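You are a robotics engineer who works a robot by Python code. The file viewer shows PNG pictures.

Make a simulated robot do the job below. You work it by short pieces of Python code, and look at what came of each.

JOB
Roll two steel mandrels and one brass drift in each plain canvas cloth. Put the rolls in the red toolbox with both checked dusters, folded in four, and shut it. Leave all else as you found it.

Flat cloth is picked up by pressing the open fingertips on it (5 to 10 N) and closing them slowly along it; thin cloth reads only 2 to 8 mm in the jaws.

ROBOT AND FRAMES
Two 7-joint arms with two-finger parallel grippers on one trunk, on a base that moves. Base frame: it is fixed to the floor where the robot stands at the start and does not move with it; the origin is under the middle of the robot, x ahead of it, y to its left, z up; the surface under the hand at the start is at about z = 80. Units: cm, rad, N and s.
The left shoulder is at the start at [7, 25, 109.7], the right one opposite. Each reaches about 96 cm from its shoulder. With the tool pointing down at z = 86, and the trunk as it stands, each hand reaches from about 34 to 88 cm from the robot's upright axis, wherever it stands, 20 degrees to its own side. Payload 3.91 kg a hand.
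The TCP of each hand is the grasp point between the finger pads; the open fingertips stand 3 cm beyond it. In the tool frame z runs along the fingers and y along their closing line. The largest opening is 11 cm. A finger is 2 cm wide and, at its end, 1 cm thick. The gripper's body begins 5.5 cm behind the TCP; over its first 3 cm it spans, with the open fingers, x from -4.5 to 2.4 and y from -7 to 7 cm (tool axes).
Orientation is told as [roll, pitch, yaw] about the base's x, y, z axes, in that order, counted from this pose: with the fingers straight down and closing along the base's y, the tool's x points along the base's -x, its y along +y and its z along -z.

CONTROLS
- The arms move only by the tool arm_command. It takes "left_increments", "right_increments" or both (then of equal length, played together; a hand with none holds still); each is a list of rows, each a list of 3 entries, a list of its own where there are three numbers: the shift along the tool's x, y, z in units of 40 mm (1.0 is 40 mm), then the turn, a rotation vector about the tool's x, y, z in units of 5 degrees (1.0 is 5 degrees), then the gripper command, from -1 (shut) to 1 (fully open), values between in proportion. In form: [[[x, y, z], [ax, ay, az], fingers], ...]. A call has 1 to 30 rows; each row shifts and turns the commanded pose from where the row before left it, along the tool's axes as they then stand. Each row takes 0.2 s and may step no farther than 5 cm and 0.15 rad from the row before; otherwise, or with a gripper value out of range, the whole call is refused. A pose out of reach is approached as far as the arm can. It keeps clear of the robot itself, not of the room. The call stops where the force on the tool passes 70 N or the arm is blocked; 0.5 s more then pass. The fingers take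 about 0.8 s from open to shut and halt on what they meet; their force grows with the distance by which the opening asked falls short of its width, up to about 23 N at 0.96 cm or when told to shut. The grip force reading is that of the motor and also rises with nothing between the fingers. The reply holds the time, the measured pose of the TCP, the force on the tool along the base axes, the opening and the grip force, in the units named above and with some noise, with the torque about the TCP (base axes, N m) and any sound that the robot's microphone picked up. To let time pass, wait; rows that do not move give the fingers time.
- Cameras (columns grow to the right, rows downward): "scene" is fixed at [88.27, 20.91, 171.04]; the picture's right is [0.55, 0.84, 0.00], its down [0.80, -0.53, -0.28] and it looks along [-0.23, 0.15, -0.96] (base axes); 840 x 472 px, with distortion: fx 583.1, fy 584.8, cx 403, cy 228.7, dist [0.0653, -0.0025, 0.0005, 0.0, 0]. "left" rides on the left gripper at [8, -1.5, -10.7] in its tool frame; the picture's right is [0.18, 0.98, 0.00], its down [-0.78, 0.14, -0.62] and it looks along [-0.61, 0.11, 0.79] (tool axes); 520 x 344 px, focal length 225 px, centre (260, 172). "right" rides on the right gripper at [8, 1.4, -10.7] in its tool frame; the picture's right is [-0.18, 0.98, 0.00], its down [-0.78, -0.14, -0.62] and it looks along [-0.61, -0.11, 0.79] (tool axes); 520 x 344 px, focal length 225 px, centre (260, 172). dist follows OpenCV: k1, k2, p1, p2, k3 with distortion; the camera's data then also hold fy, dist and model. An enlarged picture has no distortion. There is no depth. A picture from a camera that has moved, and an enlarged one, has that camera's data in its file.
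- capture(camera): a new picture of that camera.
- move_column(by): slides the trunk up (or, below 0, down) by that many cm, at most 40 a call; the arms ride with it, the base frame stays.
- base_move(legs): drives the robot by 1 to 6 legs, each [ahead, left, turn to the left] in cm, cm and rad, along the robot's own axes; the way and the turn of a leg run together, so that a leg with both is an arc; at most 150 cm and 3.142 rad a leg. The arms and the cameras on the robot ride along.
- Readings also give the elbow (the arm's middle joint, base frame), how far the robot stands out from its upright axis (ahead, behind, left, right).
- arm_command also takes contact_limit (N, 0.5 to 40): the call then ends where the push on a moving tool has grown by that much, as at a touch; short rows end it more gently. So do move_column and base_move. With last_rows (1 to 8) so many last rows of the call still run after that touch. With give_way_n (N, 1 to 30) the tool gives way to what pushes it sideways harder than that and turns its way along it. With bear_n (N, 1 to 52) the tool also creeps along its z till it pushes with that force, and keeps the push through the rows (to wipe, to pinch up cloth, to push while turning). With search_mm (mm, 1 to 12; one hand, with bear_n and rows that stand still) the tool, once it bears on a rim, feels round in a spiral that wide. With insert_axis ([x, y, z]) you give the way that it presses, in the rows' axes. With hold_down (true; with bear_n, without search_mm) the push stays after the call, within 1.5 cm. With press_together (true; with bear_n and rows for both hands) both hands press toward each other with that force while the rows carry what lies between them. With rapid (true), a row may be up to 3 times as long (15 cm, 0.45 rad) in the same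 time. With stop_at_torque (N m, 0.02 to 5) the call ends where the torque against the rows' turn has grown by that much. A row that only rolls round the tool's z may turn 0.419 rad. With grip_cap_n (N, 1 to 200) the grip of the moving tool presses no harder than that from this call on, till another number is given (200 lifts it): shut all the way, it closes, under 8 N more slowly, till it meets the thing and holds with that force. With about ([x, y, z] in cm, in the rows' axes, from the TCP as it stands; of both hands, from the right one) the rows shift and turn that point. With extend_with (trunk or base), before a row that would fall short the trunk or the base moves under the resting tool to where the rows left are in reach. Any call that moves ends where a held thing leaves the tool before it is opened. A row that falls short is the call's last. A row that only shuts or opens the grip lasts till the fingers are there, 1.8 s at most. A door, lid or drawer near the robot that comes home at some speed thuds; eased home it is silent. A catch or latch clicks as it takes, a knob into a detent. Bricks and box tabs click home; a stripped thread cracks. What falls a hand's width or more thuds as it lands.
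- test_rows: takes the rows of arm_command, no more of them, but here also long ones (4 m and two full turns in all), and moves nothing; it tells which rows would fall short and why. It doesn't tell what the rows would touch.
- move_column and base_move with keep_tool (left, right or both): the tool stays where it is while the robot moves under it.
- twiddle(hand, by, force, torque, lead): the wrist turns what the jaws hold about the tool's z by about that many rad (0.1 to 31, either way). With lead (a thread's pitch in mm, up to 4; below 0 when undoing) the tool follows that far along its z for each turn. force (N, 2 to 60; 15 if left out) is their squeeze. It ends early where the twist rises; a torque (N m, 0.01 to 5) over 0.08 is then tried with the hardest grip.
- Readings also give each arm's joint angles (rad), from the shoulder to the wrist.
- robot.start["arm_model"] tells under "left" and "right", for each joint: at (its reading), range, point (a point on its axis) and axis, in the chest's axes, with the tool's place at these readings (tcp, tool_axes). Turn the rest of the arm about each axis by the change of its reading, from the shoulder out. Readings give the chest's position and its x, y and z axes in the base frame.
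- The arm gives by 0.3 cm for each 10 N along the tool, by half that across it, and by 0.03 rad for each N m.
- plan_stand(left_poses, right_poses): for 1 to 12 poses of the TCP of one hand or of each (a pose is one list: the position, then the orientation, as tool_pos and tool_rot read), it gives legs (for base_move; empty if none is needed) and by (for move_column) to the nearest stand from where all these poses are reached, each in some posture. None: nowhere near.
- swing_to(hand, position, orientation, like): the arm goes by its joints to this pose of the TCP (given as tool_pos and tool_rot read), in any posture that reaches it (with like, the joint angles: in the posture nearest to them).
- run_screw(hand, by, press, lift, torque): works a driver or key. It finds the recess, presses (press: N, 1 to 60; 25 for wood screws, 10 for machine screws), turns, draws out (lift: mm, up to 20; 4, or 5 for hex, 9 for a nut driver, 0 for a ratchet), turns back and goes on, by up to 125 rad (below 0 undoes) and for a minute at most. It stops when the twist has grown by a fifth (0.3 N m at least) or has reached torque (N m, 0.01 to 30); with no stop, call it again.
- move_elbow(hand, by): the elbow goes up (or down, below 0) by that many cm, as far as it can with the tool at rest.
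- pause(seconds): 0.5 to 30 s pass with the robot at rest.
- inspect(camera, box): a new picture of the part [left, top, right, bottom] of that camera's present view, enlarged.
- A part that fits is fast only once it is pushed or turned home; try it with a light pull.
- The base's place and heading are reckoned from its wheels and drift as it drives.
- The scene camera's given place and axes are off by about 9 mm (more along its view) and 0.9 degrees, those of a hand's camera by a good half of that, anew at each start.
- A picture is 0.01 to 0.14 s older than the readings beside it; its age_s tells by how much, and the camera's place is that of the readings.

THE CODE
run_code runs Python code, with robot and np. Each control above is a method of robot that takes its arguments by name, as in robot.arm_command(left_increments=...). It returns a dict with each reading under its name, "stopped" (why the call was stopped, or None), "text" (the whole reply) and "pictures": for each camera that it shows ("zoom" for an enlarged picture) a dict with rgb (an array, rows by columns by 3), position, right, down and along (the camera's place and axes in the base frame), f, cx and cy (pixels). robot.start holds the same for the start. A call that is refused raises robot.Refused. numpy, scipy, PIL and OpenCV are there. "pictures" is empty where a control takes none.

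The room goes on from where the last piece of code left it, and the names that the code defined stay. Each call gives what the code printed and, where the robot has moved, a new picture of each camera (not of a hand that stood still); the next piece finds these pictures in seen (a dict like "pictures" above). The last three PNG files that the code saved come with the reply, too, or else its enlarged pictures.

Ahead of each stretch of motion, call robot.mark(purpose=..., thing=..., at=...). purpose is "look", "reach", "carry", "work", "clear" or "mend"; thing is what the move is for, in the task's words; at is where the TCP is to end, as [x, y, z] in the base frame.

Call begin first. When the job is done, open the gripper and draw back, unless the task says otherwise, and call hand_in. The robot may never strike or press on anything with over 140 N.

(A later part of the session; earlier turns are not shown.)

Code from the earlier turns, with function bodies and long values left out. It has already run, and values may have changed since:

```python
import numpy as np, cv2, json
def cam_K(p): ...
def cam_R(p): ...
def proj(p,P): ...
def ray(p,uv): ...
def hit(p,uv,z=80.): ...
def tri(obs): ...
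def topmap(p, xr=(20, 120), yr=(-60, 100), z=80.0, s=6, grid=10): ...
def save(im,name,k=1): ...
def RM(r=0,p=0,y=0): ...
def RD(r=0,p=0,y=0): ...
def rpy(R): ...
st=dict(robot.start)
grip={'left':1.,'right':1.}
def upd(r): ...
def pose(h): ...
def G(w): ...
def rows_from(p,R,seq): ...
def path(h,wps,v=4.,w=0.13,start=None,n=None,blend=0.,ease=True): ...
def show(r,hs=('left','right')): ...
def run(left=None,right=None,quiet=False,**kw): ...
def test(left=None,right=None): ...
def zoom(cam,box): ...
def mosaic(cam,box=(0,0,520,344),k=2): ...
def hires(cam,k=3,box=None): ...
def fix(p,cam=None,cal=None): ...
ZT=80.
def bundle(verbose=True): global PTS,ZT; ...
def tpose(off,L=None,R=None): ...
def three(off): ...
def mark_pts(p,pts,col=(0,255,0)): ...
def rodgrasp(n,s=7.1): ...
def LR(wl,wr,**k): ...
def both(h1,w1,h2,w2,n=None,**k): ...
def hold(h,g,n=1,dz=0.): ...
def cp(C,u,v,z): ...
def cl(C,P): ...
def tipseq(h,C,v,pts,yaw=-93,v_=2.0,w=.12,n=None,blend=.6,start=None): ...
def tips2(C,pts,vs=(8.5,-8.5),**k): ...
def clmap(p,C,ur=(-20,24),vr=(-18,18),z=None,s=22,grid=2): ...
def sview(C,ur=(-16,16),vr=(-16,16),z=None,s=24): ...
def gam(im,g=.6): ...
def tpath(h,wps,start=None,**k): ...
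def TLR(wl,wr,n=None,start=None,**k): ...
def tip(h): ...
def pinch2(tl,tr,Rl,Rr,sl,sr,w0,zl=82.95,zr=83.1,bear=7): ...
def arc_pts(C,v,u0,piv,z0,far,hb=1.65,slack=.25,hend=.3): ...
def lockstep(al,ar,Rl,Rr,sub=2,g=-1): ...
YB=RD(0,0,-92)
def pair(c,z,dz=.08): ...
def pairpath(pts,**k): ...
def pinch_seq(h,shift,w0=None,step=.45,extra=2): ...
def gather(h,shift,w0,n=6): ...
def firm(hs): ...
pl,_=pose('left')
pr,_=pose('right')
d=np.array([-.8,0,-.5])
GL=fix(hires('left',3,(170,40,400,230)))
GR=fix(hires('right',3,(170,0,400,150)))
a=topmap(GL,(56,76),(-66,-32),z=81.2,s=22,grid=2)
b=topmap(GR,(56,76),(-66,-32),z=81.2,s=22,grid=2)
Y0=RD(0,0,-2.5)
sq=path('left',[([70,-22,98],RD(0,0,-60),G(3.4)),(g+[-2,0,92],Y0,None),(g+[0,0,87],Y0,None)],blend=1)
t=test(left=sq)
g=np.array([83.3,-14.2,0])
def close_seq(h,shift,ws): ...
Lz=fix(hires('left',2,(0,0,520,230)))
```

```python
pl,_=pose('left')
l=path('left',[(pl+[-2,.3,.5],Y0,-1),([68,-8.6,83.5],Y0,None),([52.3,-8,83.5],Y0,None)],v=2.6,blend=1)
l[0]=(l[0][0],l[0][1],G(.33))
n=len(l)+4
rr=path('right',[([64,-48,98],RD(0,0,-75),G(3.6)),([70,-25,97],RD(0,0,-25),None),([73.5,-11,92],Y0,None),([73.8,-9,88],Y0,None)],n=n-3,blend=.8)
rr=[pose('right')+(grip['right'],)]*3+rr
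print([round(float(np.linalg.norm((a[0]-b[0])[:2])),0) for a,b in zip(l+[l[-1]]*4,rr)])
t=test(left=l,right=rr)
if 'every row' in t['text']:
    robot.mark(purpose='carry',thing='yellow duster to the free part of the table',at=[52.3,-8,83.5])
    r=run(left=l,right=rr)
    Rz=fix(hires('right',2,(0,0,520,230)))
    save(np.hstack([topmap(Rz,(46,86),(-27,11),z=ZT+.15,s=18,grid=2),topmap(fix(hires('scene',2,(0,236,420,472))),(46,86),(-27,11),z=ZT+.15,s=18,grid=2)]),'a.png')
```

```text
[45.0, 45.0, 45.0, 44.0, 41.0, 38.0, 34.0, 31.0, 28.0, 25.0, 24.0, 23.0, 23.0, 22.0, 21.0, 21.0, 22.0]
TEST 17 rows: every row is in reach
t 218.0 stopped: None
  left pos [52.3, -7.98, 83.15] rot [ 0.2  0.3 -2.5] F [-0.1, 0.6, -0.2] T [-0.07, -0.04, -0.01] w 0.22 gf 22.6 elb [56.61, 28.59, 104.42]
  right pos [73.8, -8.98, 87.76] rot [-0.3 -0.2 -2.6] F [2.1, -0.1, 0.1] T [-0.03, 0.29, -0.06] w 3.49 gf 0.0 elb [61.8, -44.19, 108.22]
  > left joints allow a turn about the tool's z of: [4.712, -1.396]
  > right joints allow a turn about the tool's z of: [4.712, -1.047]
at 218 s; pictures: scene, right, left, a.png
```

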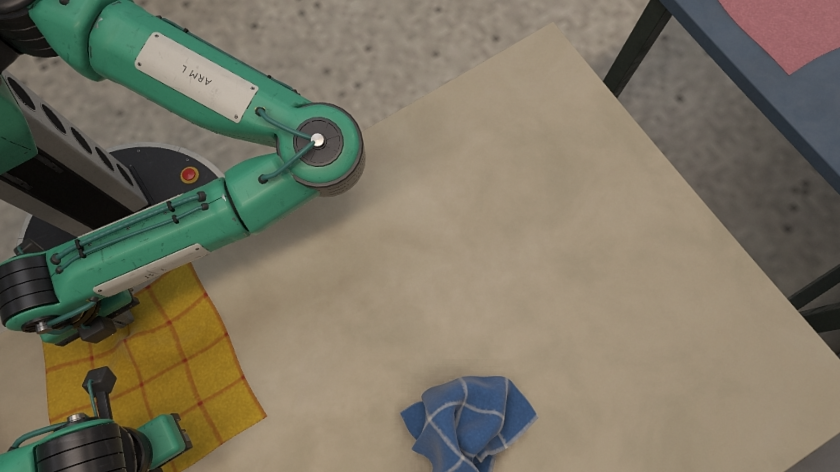

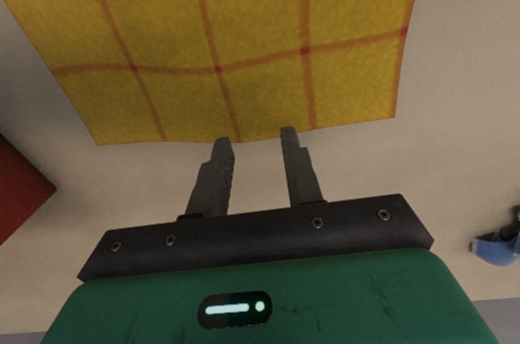

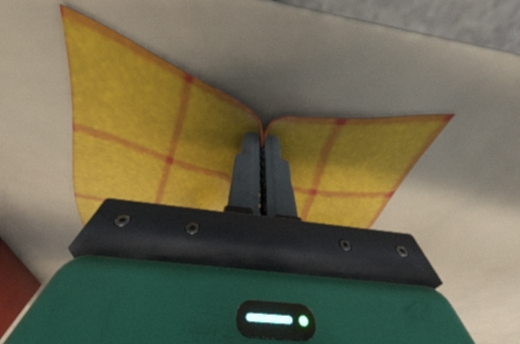

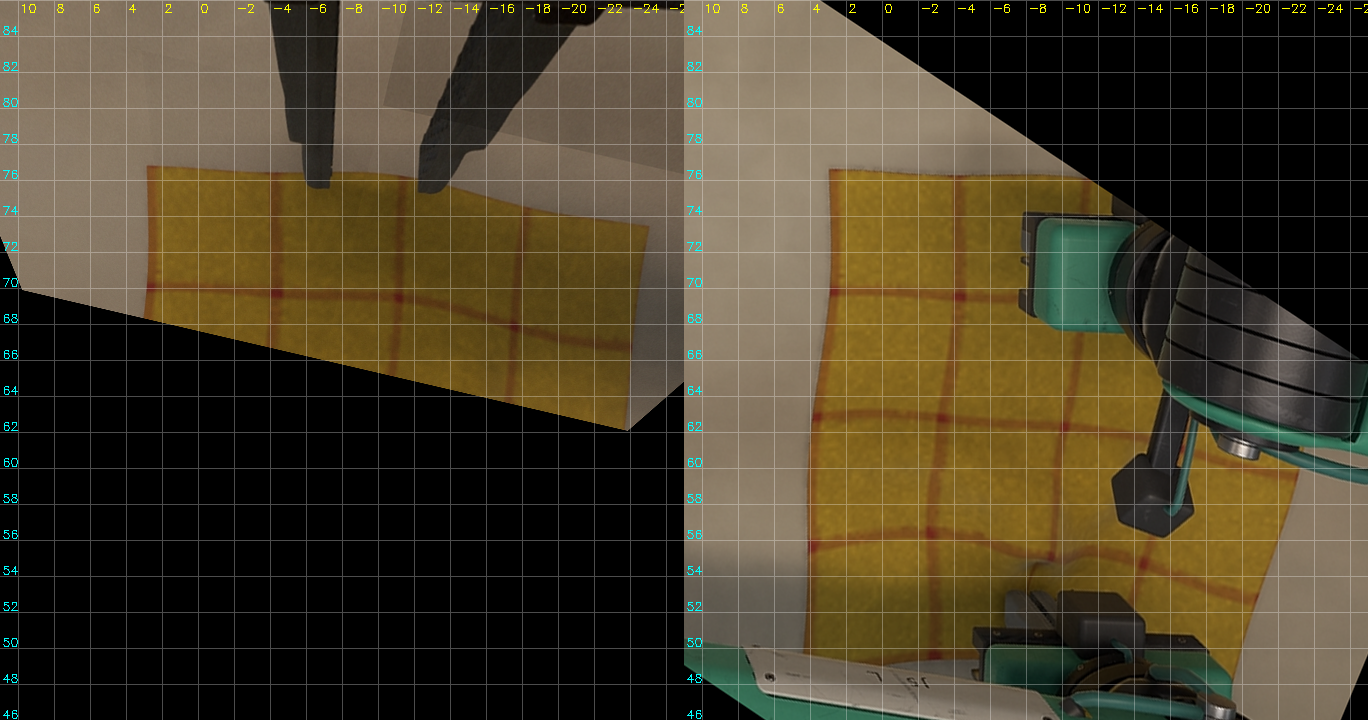

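```python
Y1=RD(0,0,-6)
g=np.array([73.1,-11.0,0])
robot.mark(purpose='reach',thing='far end of the yellow duster crease',at=(g+[0,0,83]).tolist())
r=run(right=path('right',[(g+[0,0,85],Y1,G(3.6)),(g+[0,0,83.25],Y1,None)],n=5,blend=.4),quiet=True)
robot.mark(purpose='work',thing='pinch the middle crease of the yellow duster',at=(g+[0,0,83]).tolist())
r=run(right=hold('right',G(3.6),3)+close_seq('right',[-.8,.08,0],(3.0,2.4,1.8,1.2,0,0,0)),bear_n=8)
Rz=fix(hires('right',2,(0,0,520,230)))
save(np.hstack([topmap(Rz,(46,86),(-27,11),z=ZT+.15,s=18,grid=2),topmap(fix(hires('scene',2,(0,236,420,472))),(46,86),(-27,11),z=ZT+.15,s=18,grid=2)]),'a.png')
```

```text
t 221.6 stopped: None
  right pos [72.5, -10.94, 83.15] rot [ 0.  -0.2 -5.8] F [4.0, -0.2, 7.2] T [-0.05, 0.23, -0.04] w 0.22 gf 23.1 elb [61.41, -46.3, 105.69]
  > right joints allow a turn about the tool's z of: [4.712, -1.222]
at 222 s; pictures: scene, right, a.png
```

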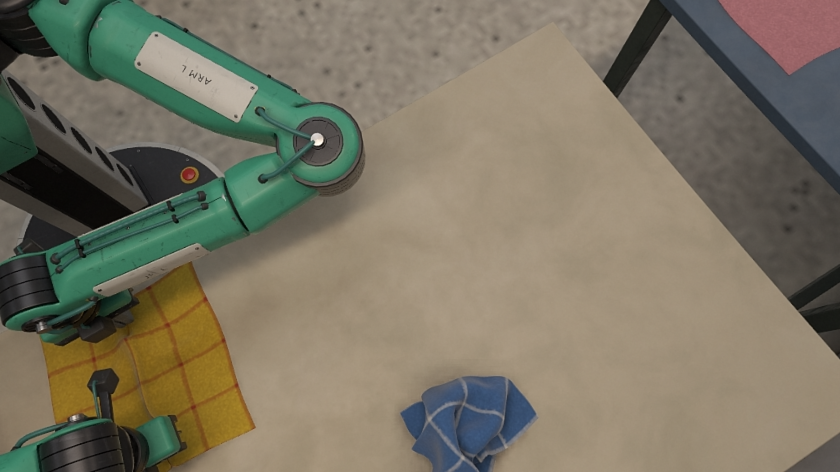

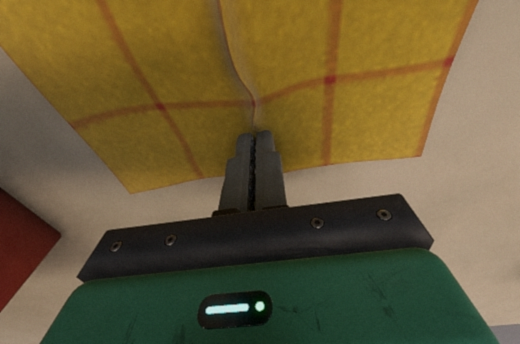

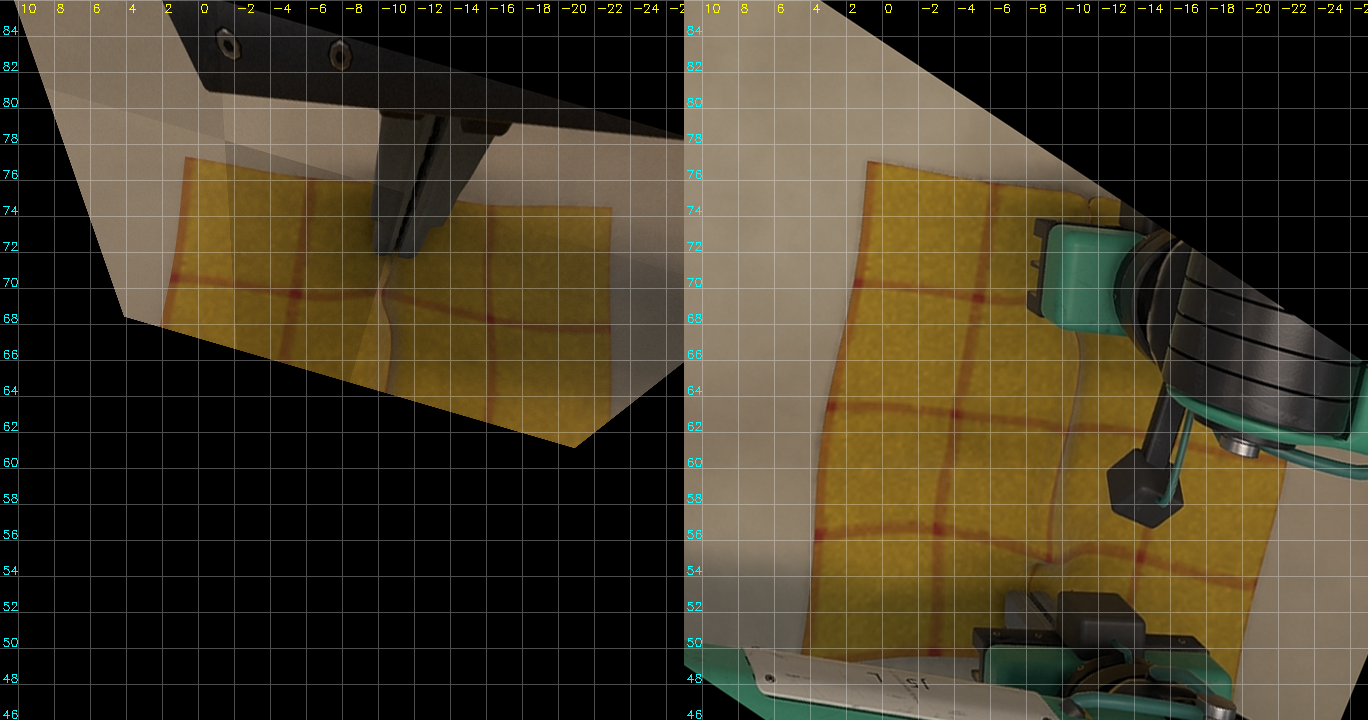

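```python
def pairx(c,z,hs,yaw=-2.5):
    d=np.array([np.cos(np.radians(yaw)),np.sin(np.radians(yaw)),0]);c=np.array([c[0],c[1],z])
    return c-hs*d,c+hs*d+[0,0,.15]
def pairxpath(pts,hs,yaw=-2.5,g=None,**k):
    Q=RD(0,0,yaw)
    return LR([(pairx(p,p[2],hs,yaw)[0],Q,g) for p in pts],[(pairx(p,p[2],hs,yaw)[1],Q,g) for p in pts],**k)
m=pairxpath([(62.8,-9.6,89),(63,-10,97.2)],10.65,v=2,blend=.8)
t=test(**m)
if 'every row' in t['text']:
    robot.mark(purpose='work',thing='fold the yellow duster in half',at=[52.4,5.5,83.4])
    r=run(**m)
    save(gam(np.hstack([zoom('left',[130,0,390,172])['rgb'],zoom('right',[130,0,390,172])['rgb']]),.8),'a.png')
```

```text
TEST 9 rows: every row is in reach
t 223.7 stopped: None
  left pos [52.34, -9.49, 97.2] rot [-0.1 -0.2 -2.5] F [0.3, 0.7, -0.6] T [-0.09, 0.0, -0.01] w 0.22 gf 23.2 elb [57.81, 26.91, 112.7]
  right pos [73.57, -10.51, 96.95] rot [-0.1  0.2 -2.5] F [1.9, 0.2, 0.0] T [-0.07, 0.3, -0.05] w 0.22 gf 22.7 elb [61.6, -45.6, 113.01]
  > left joints allow a turn about the tool's z of: [4.712, -1.222]
  > right joints allow a turn about the tool's z of: [5.236, -1.047]
at 224 s; pictures: scene, right, left, a.png
```

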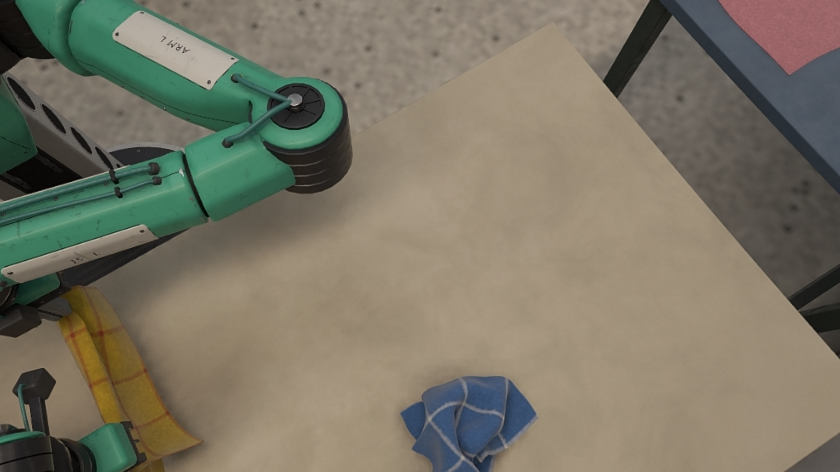

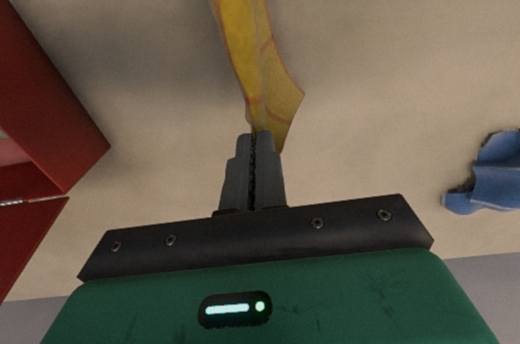

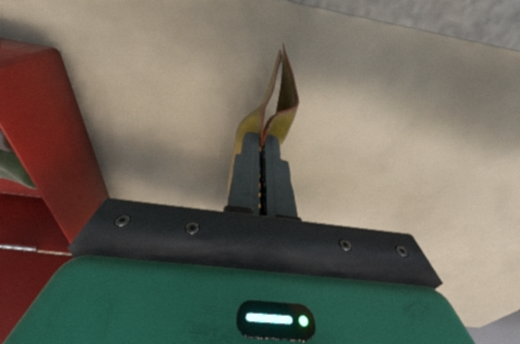

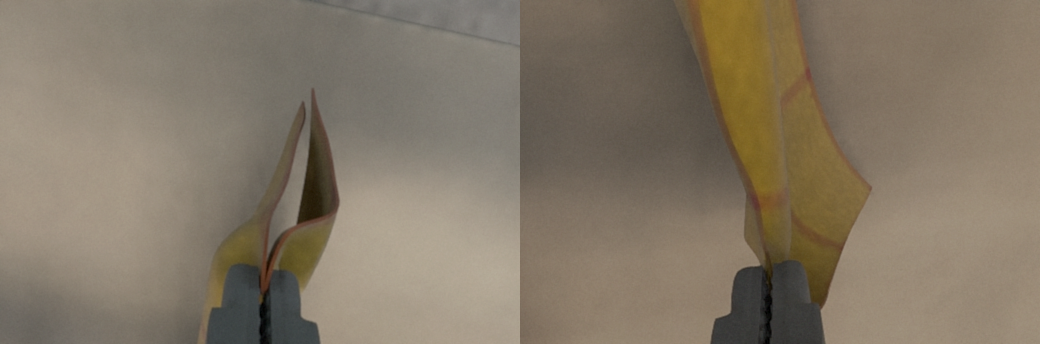

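```python
m=pairxpath([(63.1,-7.5,94.7),(63.3,-3,92.2),(63.5,1,88.8),(63.6,5,85.2),(63.7,7.5,83.45)],10.65,v=1.7,blend=.6)
t=test(**m)
if 'every row' in t['text']:
    r=run(**m)
    save(np.hstack([topmap(fix(hires('right',2,(0,0,520,230))),(46,82),(-14,14),z=ZT+.3,s=18,grid=2),topmap(fix(hires('left',2,(0,0,520,230))),(46,82),(-14,14),z=ZT+.3,s=18,grid=2),topmap(fix(hires('scene',2,(0,200,420,472))),(46,82),(-14,14),z=ZT+.3,s=18,grid=2)]),'a.png')
```

```text
TEST 15 rows: every row is in reach
t 229.7 stopped: None
  left pos [53.04, 7.95, 83.48] rot [ 0.2  0.1 -2.6] F [0.8, 0.4, 0.7] T [-0.03, -0.09, 0.0] w 0.22 gf 23.3 elb [42.59, 43.2, 105.91]
  right pos [74.29, 7.1, 83.73] rot [ 0.2  0.  -2.5] F [1.8, 0.1, 1.2] T [-0.07, 0.34, -0.04] w 0.22 gf 23.1 elb [59.28, -27.11, 105.9]
  > left joints allow a turn about the tool's z of: [4.189, -1.745]
  > right joints allow a turn about the tool's z of: [4.887, -1.047]
at 230 s; pictures: scene, right, left, a.png
```

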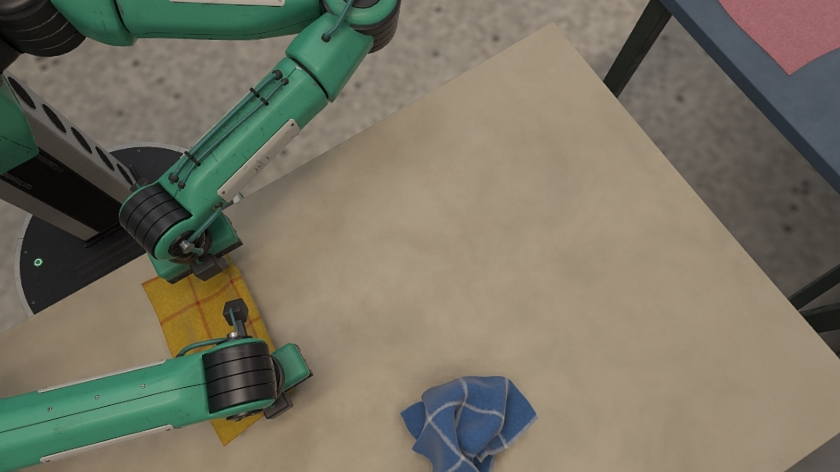

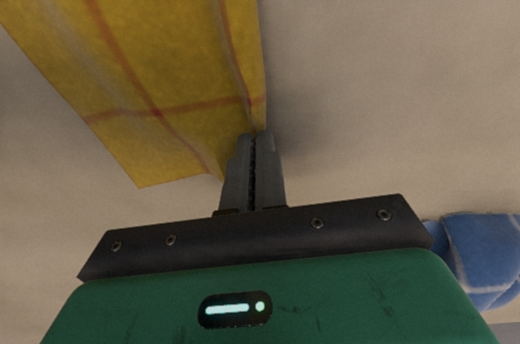

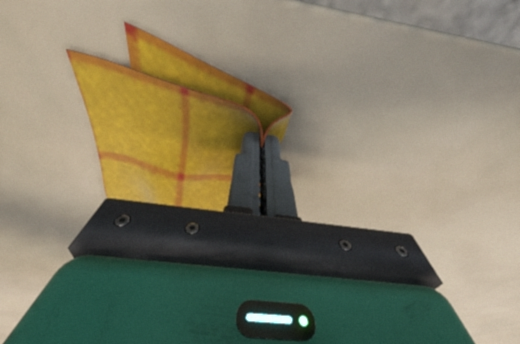

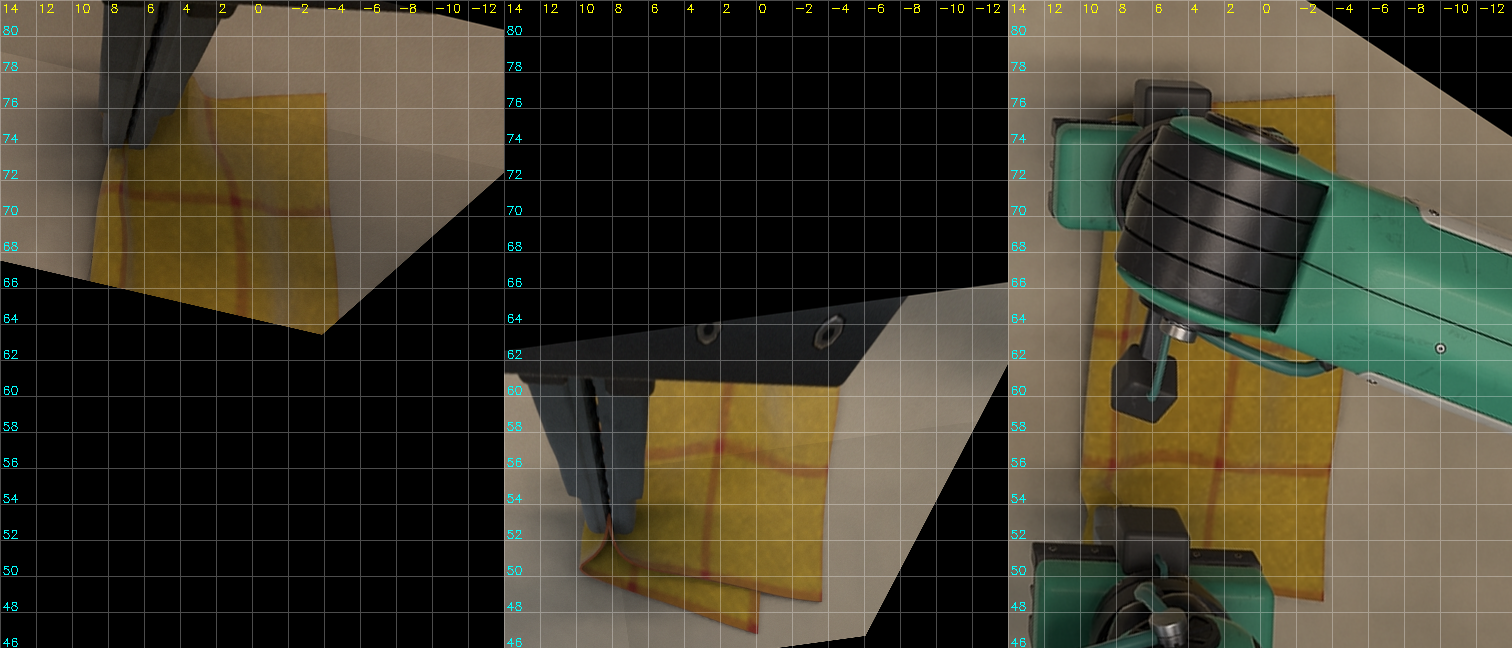

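```python
m=pairxpath([(63.7,9.2,84.2),(63.8,11.8,83.6)],10.7,v=1.0,blend=.5)
t=test(**m)
def three_views(xr,yr,z=None,s=18,sbox=(0,200,420,472)):
    z=z or ZT+.3
    return np.hstack([topmap(fix(hires('right',2,(0,0,520,230))),xr,yr,z=z,s=s,grid=2),topmap(fix(hires('left',2,(0,0,520,230))),xr,yr,z=z,s=s,grid=2),topmap(fix(hires('scene',2,sbox)),xr,yr,z=z,s=s,grid=2)])
if 'every row' in t['text']:
    r=run(**m)
    save(three_views((46,82),(-8,18)),'a.png')
```

```text
TEST 6 rows: right hand would fall short: row 5, 6 (row 5: joint 2 at its end (1 is at the shoulder); short by 0.9 cm and 0.0 rad; no clear posture reaches the last pose from here; it does with the base 10.0 cm ahead and 0.0 to the left; it does with the tool turned by [0.262, -0.017, 0.0] rad about the base axes; with extend_with the robot looks for a place from which the rows are in reach)
at 230 s; pictures: scene
```

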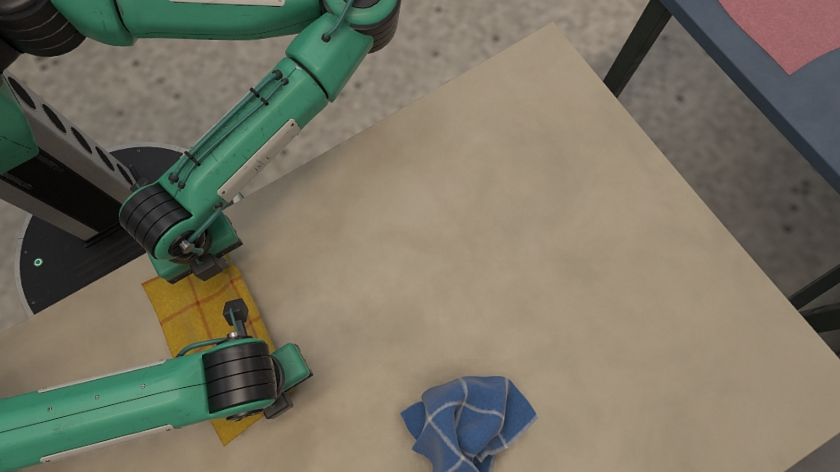

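```python
a1,b1=pairx((63.7,9.2),81.2,10.7);a2,b2=pairx((63.8,11.8),80.6,10.7)
m=TLR([(a1,Y0,None),(a2,Y0,None)],[(b1,RD(4,0,-2.5),None),(b2,RD(8,0,-2.5),None)],v=1.,blend=.5)
t=test(**m)
if 'every row' in t['text']:
    r=run(**m)
    save(three_views((46,82),(-8,18)),'a.png')
```

```text
TEST 6 rows: every row is in reach
t 231.3 stopped: None
  left pos [53.14, 12.33, 83.57] rot [-0.3 -0.3 -2.6] F [1.1, 0.4, 0.6] T [-0.1, -0.07, 0.0] w 0.22 gf 23.2 elb [37.59, 45.81, 106.61]
  right pos [74.52, 10.87, 83.74] rot [ 8.2  0.1 -2.4] F [0.9, 0.0, 1.5] T [-0.13, 0.36, 0.0] w 0.22 gf 22.9 elb [58.7, -25.71, 105.1]
  > left joints allow a turn about the tool's z of: [4.189, -1.745]
  > right joints allow a turn about the tool's z of: [4.887, -1.047]
at 231 s; pictures: scene, right, left, a.png
```

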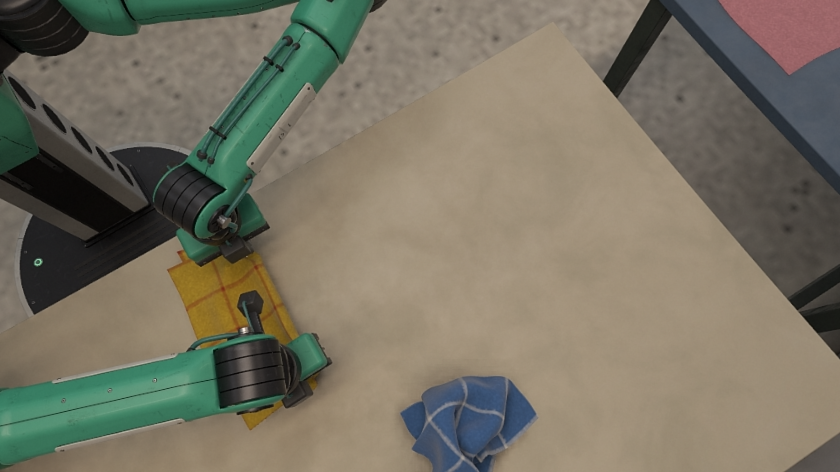

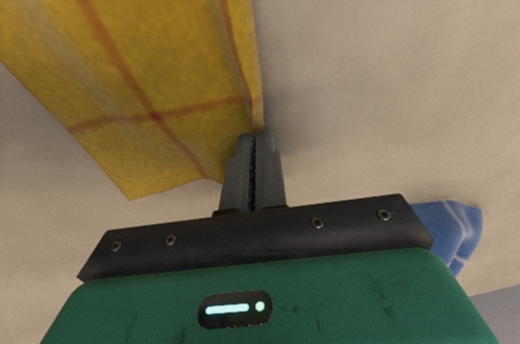

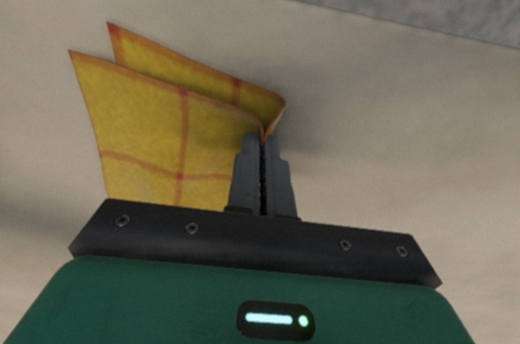

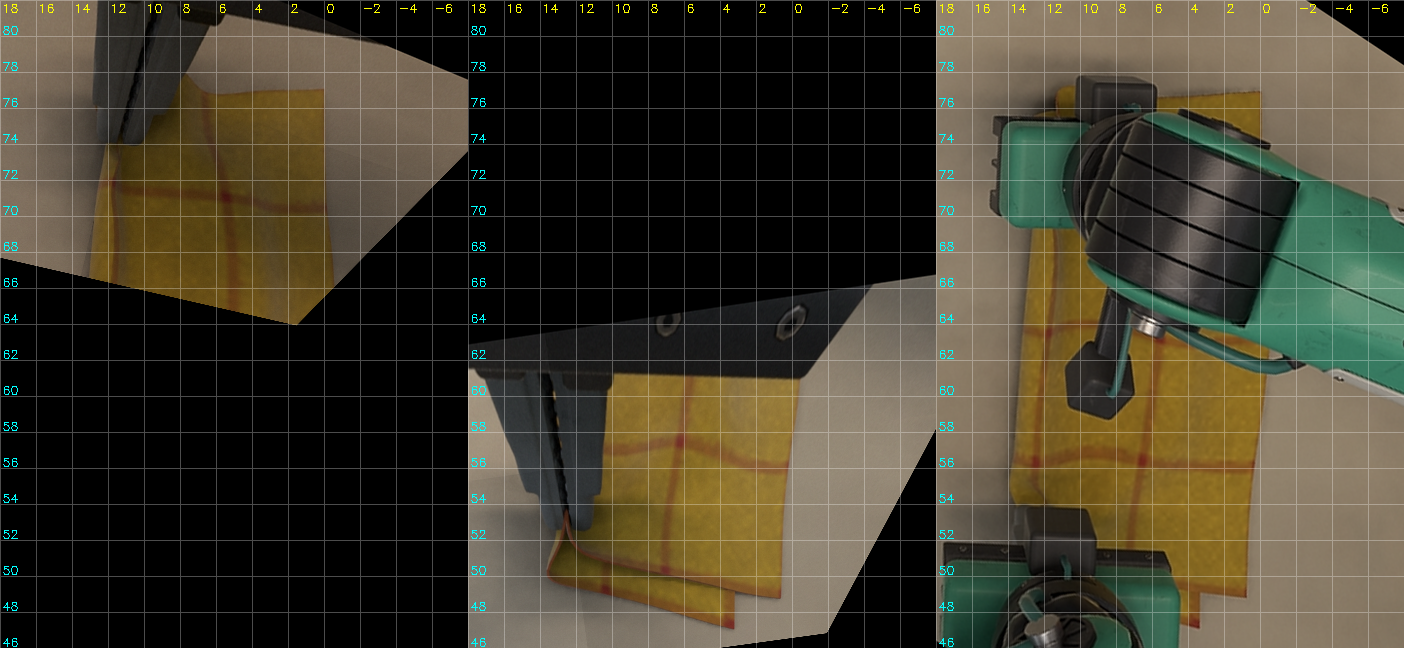

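```python
def layx(pts,hs=10.7,yaw=-2.5,**k):
    """pts: (x,y,tip height,roll)"""
    L=[];R=[]
    for x,y,h,ro in pts:
        a,b=pairx((x,y),80+h,hs,yaw);Q=RD(ro,0,yaw);L.append((a,Q,None));R.append((b,Q,None))
    return TLR(L,R,**k)
up=[(63.7,9,6,2),(63.6,7.5,13.5,0)]
dn=[(63.5,4.5,11.3,6),(63.3,-1,9.3,15),(63.1,-6,6.6,24),(62.9,-10.5,3.5,31),(62.8,-14.5,1.0,35)]
m=layx(up+dn,v=2,blend=.6)
t=test(**m)
if 'every row' in t['text']:
    robot.mark(purpose='mend',thing='yellow duster: lay the half fold again so the edges meet',at=m['left'][-1][0].tolist())
    r=run(**m)
    save(three_views((46,82),(-20,6),sbox=(0,236,420,472)),'a.png')
```

```text
TEST 21 rows: every row is in reach
t 236.6 stopped: None
  left pos [52.06, -15.82, 83.31] rot [35.2  0.3 -2.5] F [0.2, 0.3, 0.4] T [-0.03, -0.04, -0.04] w 0.22 gf 22.5 elb [61.7, 5.59, 114.01]
  right pos [73.36, -16.69, 83.58] rot [34.9  0.  -2.4] F [1.7, -0.4, 0.4] T [-0.09, 0.29, 0.13] w 0.2 gf 23.3 elb [55.3, -60.2, 98.47]
  > left joints allow a turn about the tool's z of: [4.887, -1.222]
  > right joints allow a turn about the tool's z of: [5.061, -0.873]
at 237 s; pictures: scene, right, left, a.png
```

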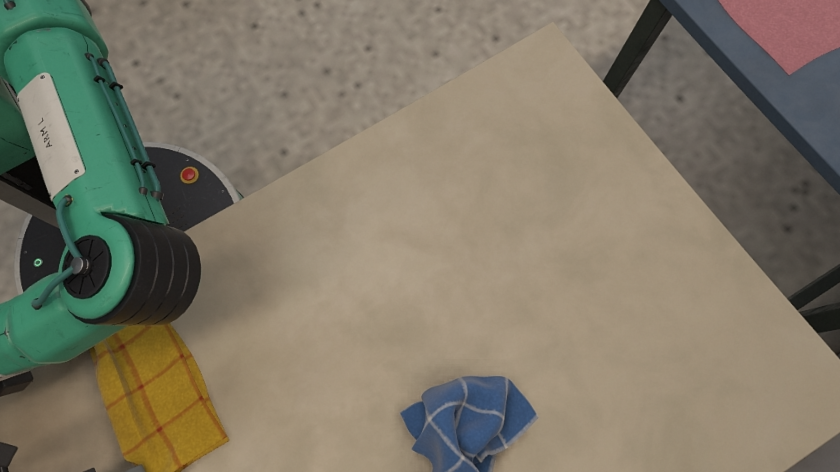

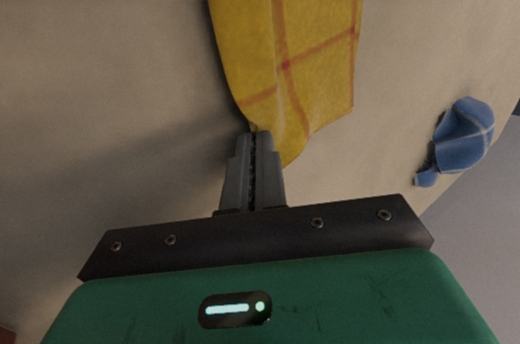

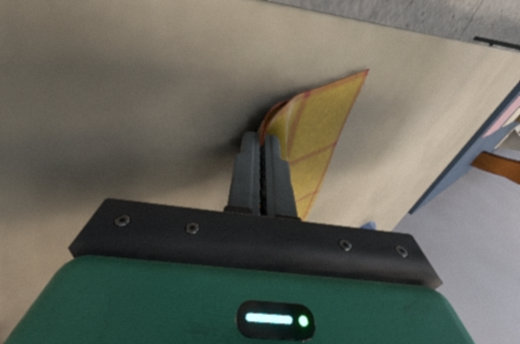

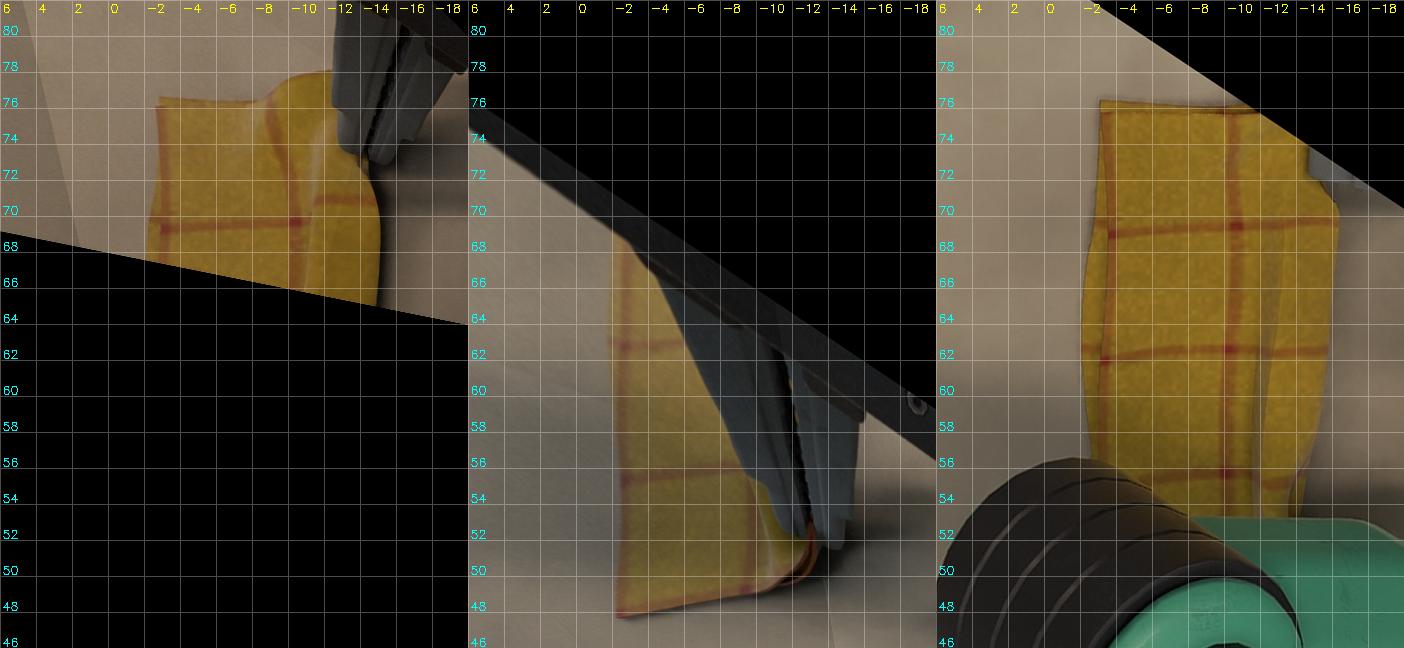

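```python
def pairv(c,h,hs,yaw,pl=0,pr=0,roll=0):
    """tips of both hands, side by side across the closing line; left hand on the tool's +x side"""
    d=-np.array([np.cos(np.radians(yaw)),np.sin(np.radians(yaw)),0]);c=np.array([c[0],c[1],80.+h])
    return (c+hs*d,RD(roll,-pl,yaw)),(c-hs*d+[0,0,.15],RD(roll,pr,yaw))
def pv(pts,start=None,**k):
    L=[];R=[]
    for c,h,hs,yaw,pl,pr,roll,g in pts:
        a,b=pairv(c,h,hs,yaw,pl,pr,roll);g=None if g is None else G(g);L.append(a+(g,));R.append(b+(g,))
    return TLR(L,R,start=start,**k)
a=pv([((62.8,-14.7),1.4,10.7,-2.5,0,0,34,1.4)],n=2,ease=False)
b=pv([((62.8,-16.8),2.6,10.7,-2.5,0,0,26,1.6),((62.7,-16.5),6,10.7,-8,0,0,12,2.2),((62.5,-13),7,10.2,-35,4,1,0,3.),((62.3,-10.5),6.5,8.3,-65,14,4,0,3.6),((62.2,-9.6),5,5.4,-92.5,22,7,0,3.6),((62.2,-9.6),3.5,5.3,-92.5,22,7,0,3.6)],start={h:a[h][-1] for h in a},v=2.5,blend=.5)
m={h:a[h]+b[h] for h in a}
t=test(**m)
if 'every row' in t['text']:
    robot.mark(purpose='clear',thing='crease of the yellow duster',at=m['left'][5][0].tolist())
    r=run(left=m['left'][:5],right=m['right'][:5],quiet=True)
    robot.mark(purpose='reach',thing='middle of the half-folded yellow duster',at=m['left'][-1][0].tolist())
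    r=run(left=m['left'][5:],right=m['right'][5:])
    save(three_views((44,80),(-22,4),sbox=(0,236,420,472)),'a.png')
```

```text
TEST 19 rows: every row is in reach
t 241.9 stopped: None
  left pos [62.6, -3.26, 86.38] rot [  0.1 -22.  -92.7] F [0.1, 0.4, 0.0] T [-0.06, 0.01, -0.01] w 3.44 gf 0.0 elb [49.61, 38.11, 109.51]
  right pos [61.99, -15.4, 86.66] rot [ -0.2   7.1 -92.4] F [-0.1, -0.3, -0.1] T [0.04, -0.02, 0.01] w 3.62 gf 0.0 elb [59.22, -54.71, 104.6]
  > left joints allow a turn about the tool's z of: [2.618, -3.316]
  > right joints allow a turn about the tool's z of: [2.967, -2.967]
at 242 s; pictures: scene, right, left, a.png
```

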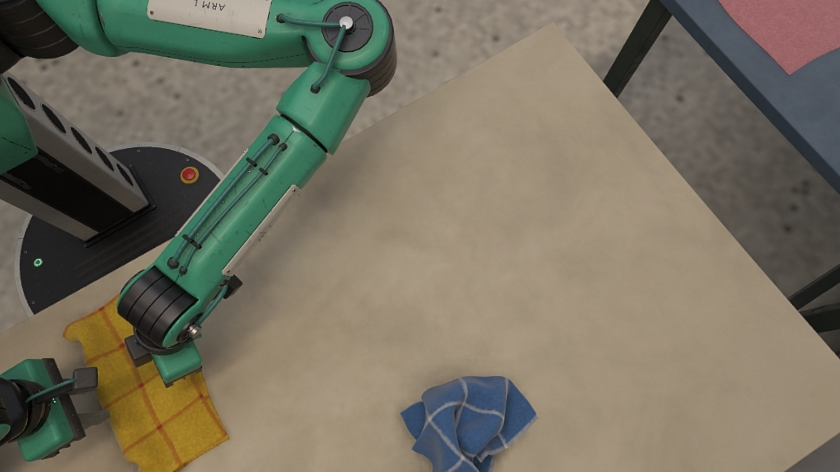

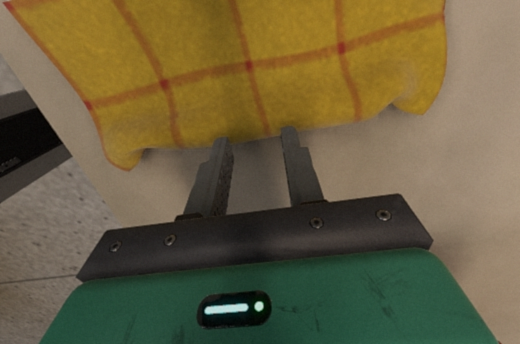

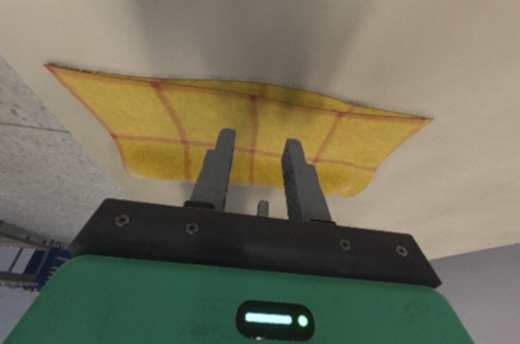

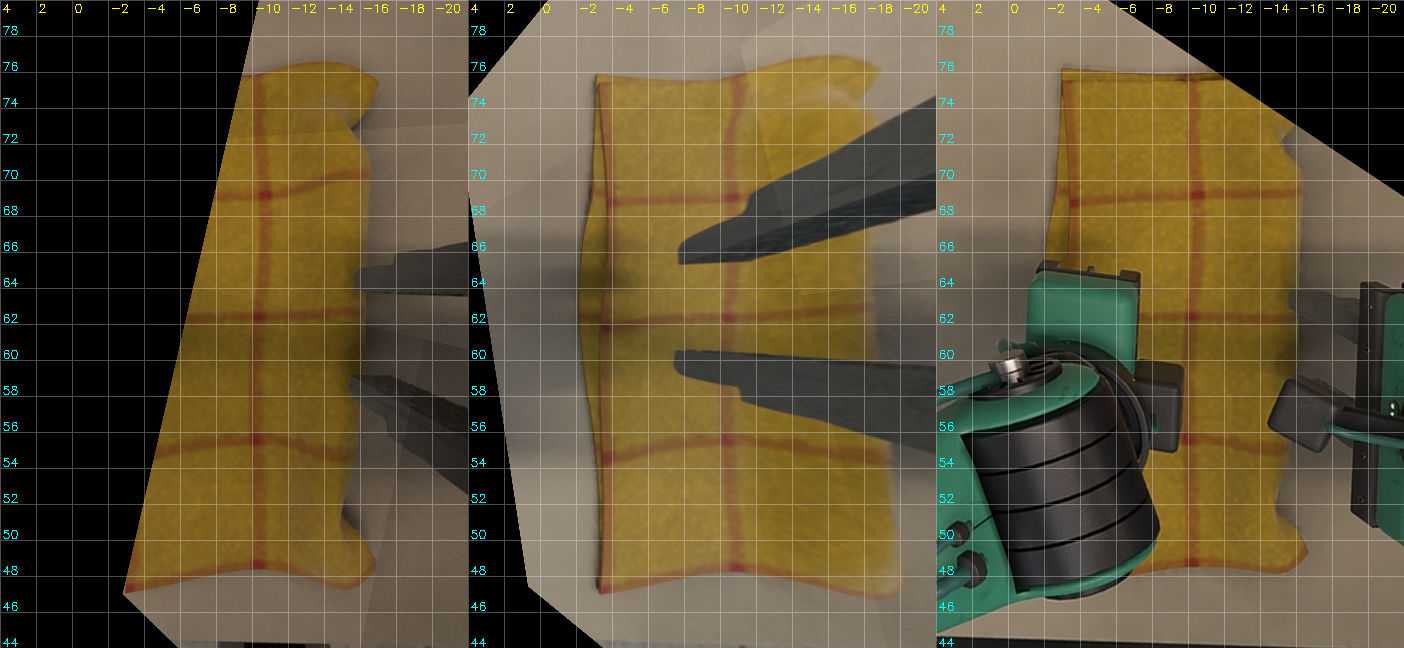

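```python
YV=-88.0
QL=RD(0,-22,YV);QR=RD(0,11.5,YV)
m=TLR([([61.8,-5.3,81.8],QL,G(4.)),([61.8,-5.3,80.55],QL,None)],[([62.15,-14.6,81.9],QR,G(4.)),([62.15,-14.6,80.6],QR,None)],n=4,blend=.3)
t=test(**m)
if 'every row' in t['text']:
    r=run(**m,quiet=True)
    robot.mark(purpose='work',thing='pinch the second crease of the yellow duster',at=m['left'][-1][0].tolist())
    ws=(3.4,2.8,2.2,1.5,0,0,0)
    r=run(left=hold('left',G(4.),3)+close_seq('left',[0,.8,0],ws),right=hold('right',G(4.),3)+close_seq('right',[0,.8,0],ws),bear_n=8)
    save(three_views((44,80),(-22,4),sbox=(0,236,420,472)),'a.png')
    save(gam(np.hstack([zoom('left',[170,60,350,180])['rgb'],zoom('right',[170,60,350,180])['rgb']]),.8),'b.png')
```

```text
TEST 4 rows: every row is in reach
t 245.5 stopped: None
  left pos [61.69, -3.75, 83.17] rot [  0.1 -22.4 -88.2] F [0.1, -3.1, 10.3] T [-0.11, 0.0, 0.0] w 0.25 gf 23.1 elb [49.58, 38.01, 107.8]
  right pos [62.11, -14.32, 83.3] rot [  0.2  11.1 -87.8] F [0.0, -1.0, 7.1] T [-0.05, -0.04, 0.01] w 0.65 gf 3.7 elb [58.81, -54.91, 102.3]
  > left joints allow a turn about the tool's z of: [2.618, -3.316]
  > right joints allow a turn about the tool's z of: [3.142, -2.967]
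at 246 s; pictures: scene, right, left, a.png, b.png
```

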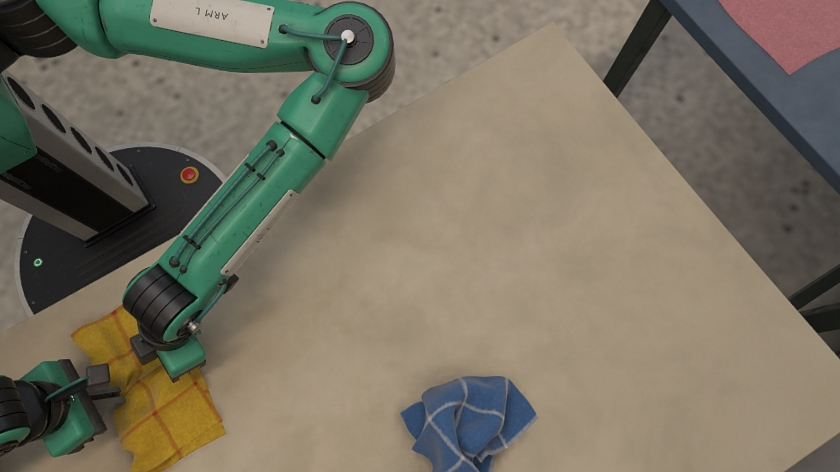

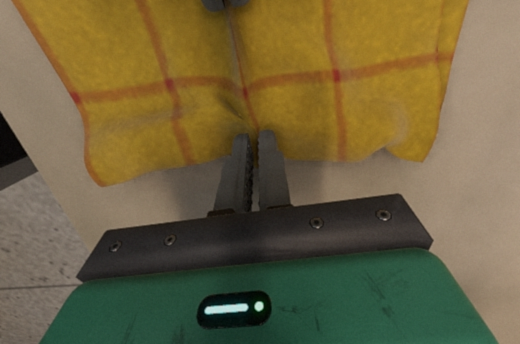

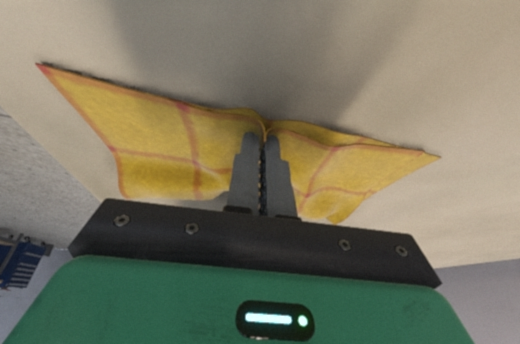

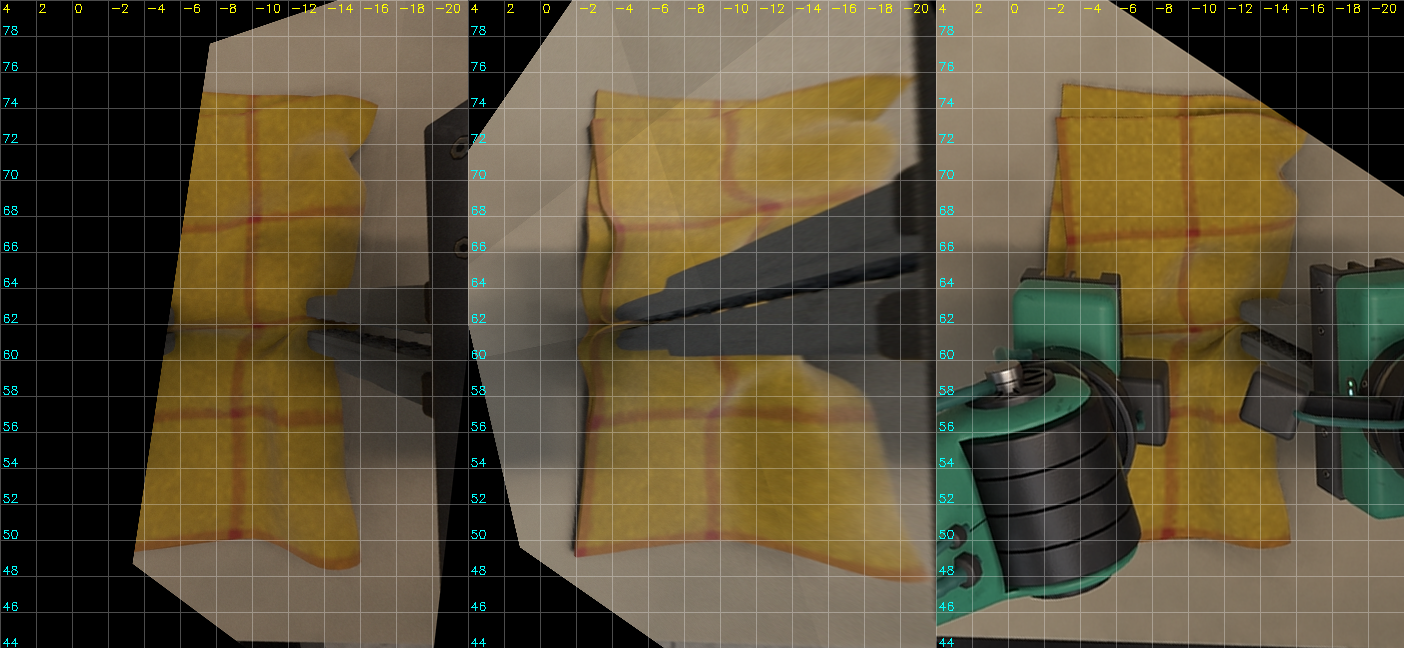

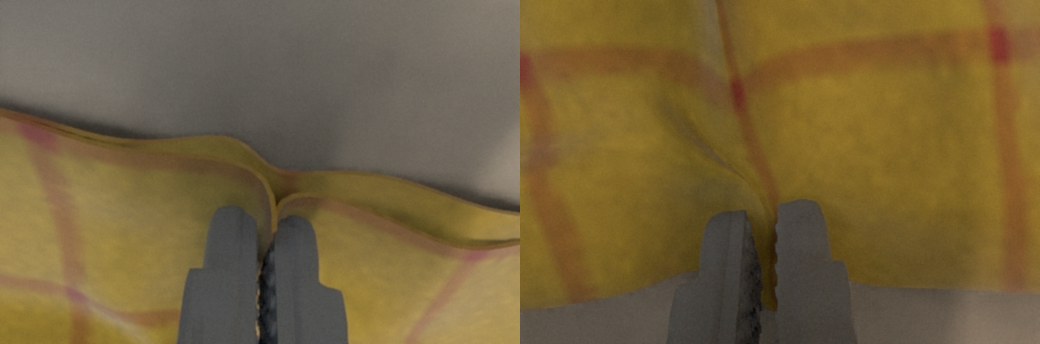

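```python
robot.mark(purpose='mend',thing='yellow duster: the left pinch missed the lower layer',at=pose('left')[0].tolist())
ws=(1.0,1.8,2.6,3.3,4.0,4.4)
r=run(left=close_seq('left',[0,-.65,0],ws)+close_seq('left',[0,-.65,0],(4.4,))*2,right=close_seq('right',[0,-.65,0],ws)+close_seq('right',[0,-.65,0],(4.4,))*2,bear_n=9)
def balance(h,T0=(0,0,0)):
    p,R=pose(h);F=R.T@np.array(st[h+'_wrist_force']);T=R.T@(np.array(st[h+'_wrist_torque'])-T0)
    # contact at (x,y,3 cm): Tx = y*Fz - z*Fy
    return round(float((T[0]*100+3*F[1])/F[2]),2),np.round(F,1)
print(balance('left',(-.06,.01,-.01)),balance('right',(.04,-.02,.01)))
save(three_views((44,80),(-22,4),sbox=(0,236,420,472)),'a.png')
save(gam(np.hstack([zoom('left',[170,60,350,180])['rgb'],zoom('right',[170,60,350,180])['rgb']]),.8),'b.png')
```

```text
t 247.4 stopped: None
  left pos [61.77, -4.21, 83.15] rot [  0.  -22.  -88.1] F [0.1, 2.3, 8.8] T [0.01, 0.11, -0.03] w 4.36 gf 0.1 elb [50.1, 37.52, 107.8]
  right pos [62.11, -14.75, 83.31] rot [  0.2  11.5 -88. ] F [0.2, 1.5, 8.9] T [0.01, 0.04, 0.01] w 4.28 gf 0.0 elb [58.5, -55.49, 102.2]
  > left joints allow a turn about the tool's z of: [2.618, -3.142]
  > right joints allow a turn about the tool's z of: [3.142, -2.793]
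(-1.15, array([-1.2,  0.2, -9. ])) (-0.81, array([ 3.2,  0.3, -8.4]))
at 247 s; pictures: scene, right, left, a.png, b.png
```

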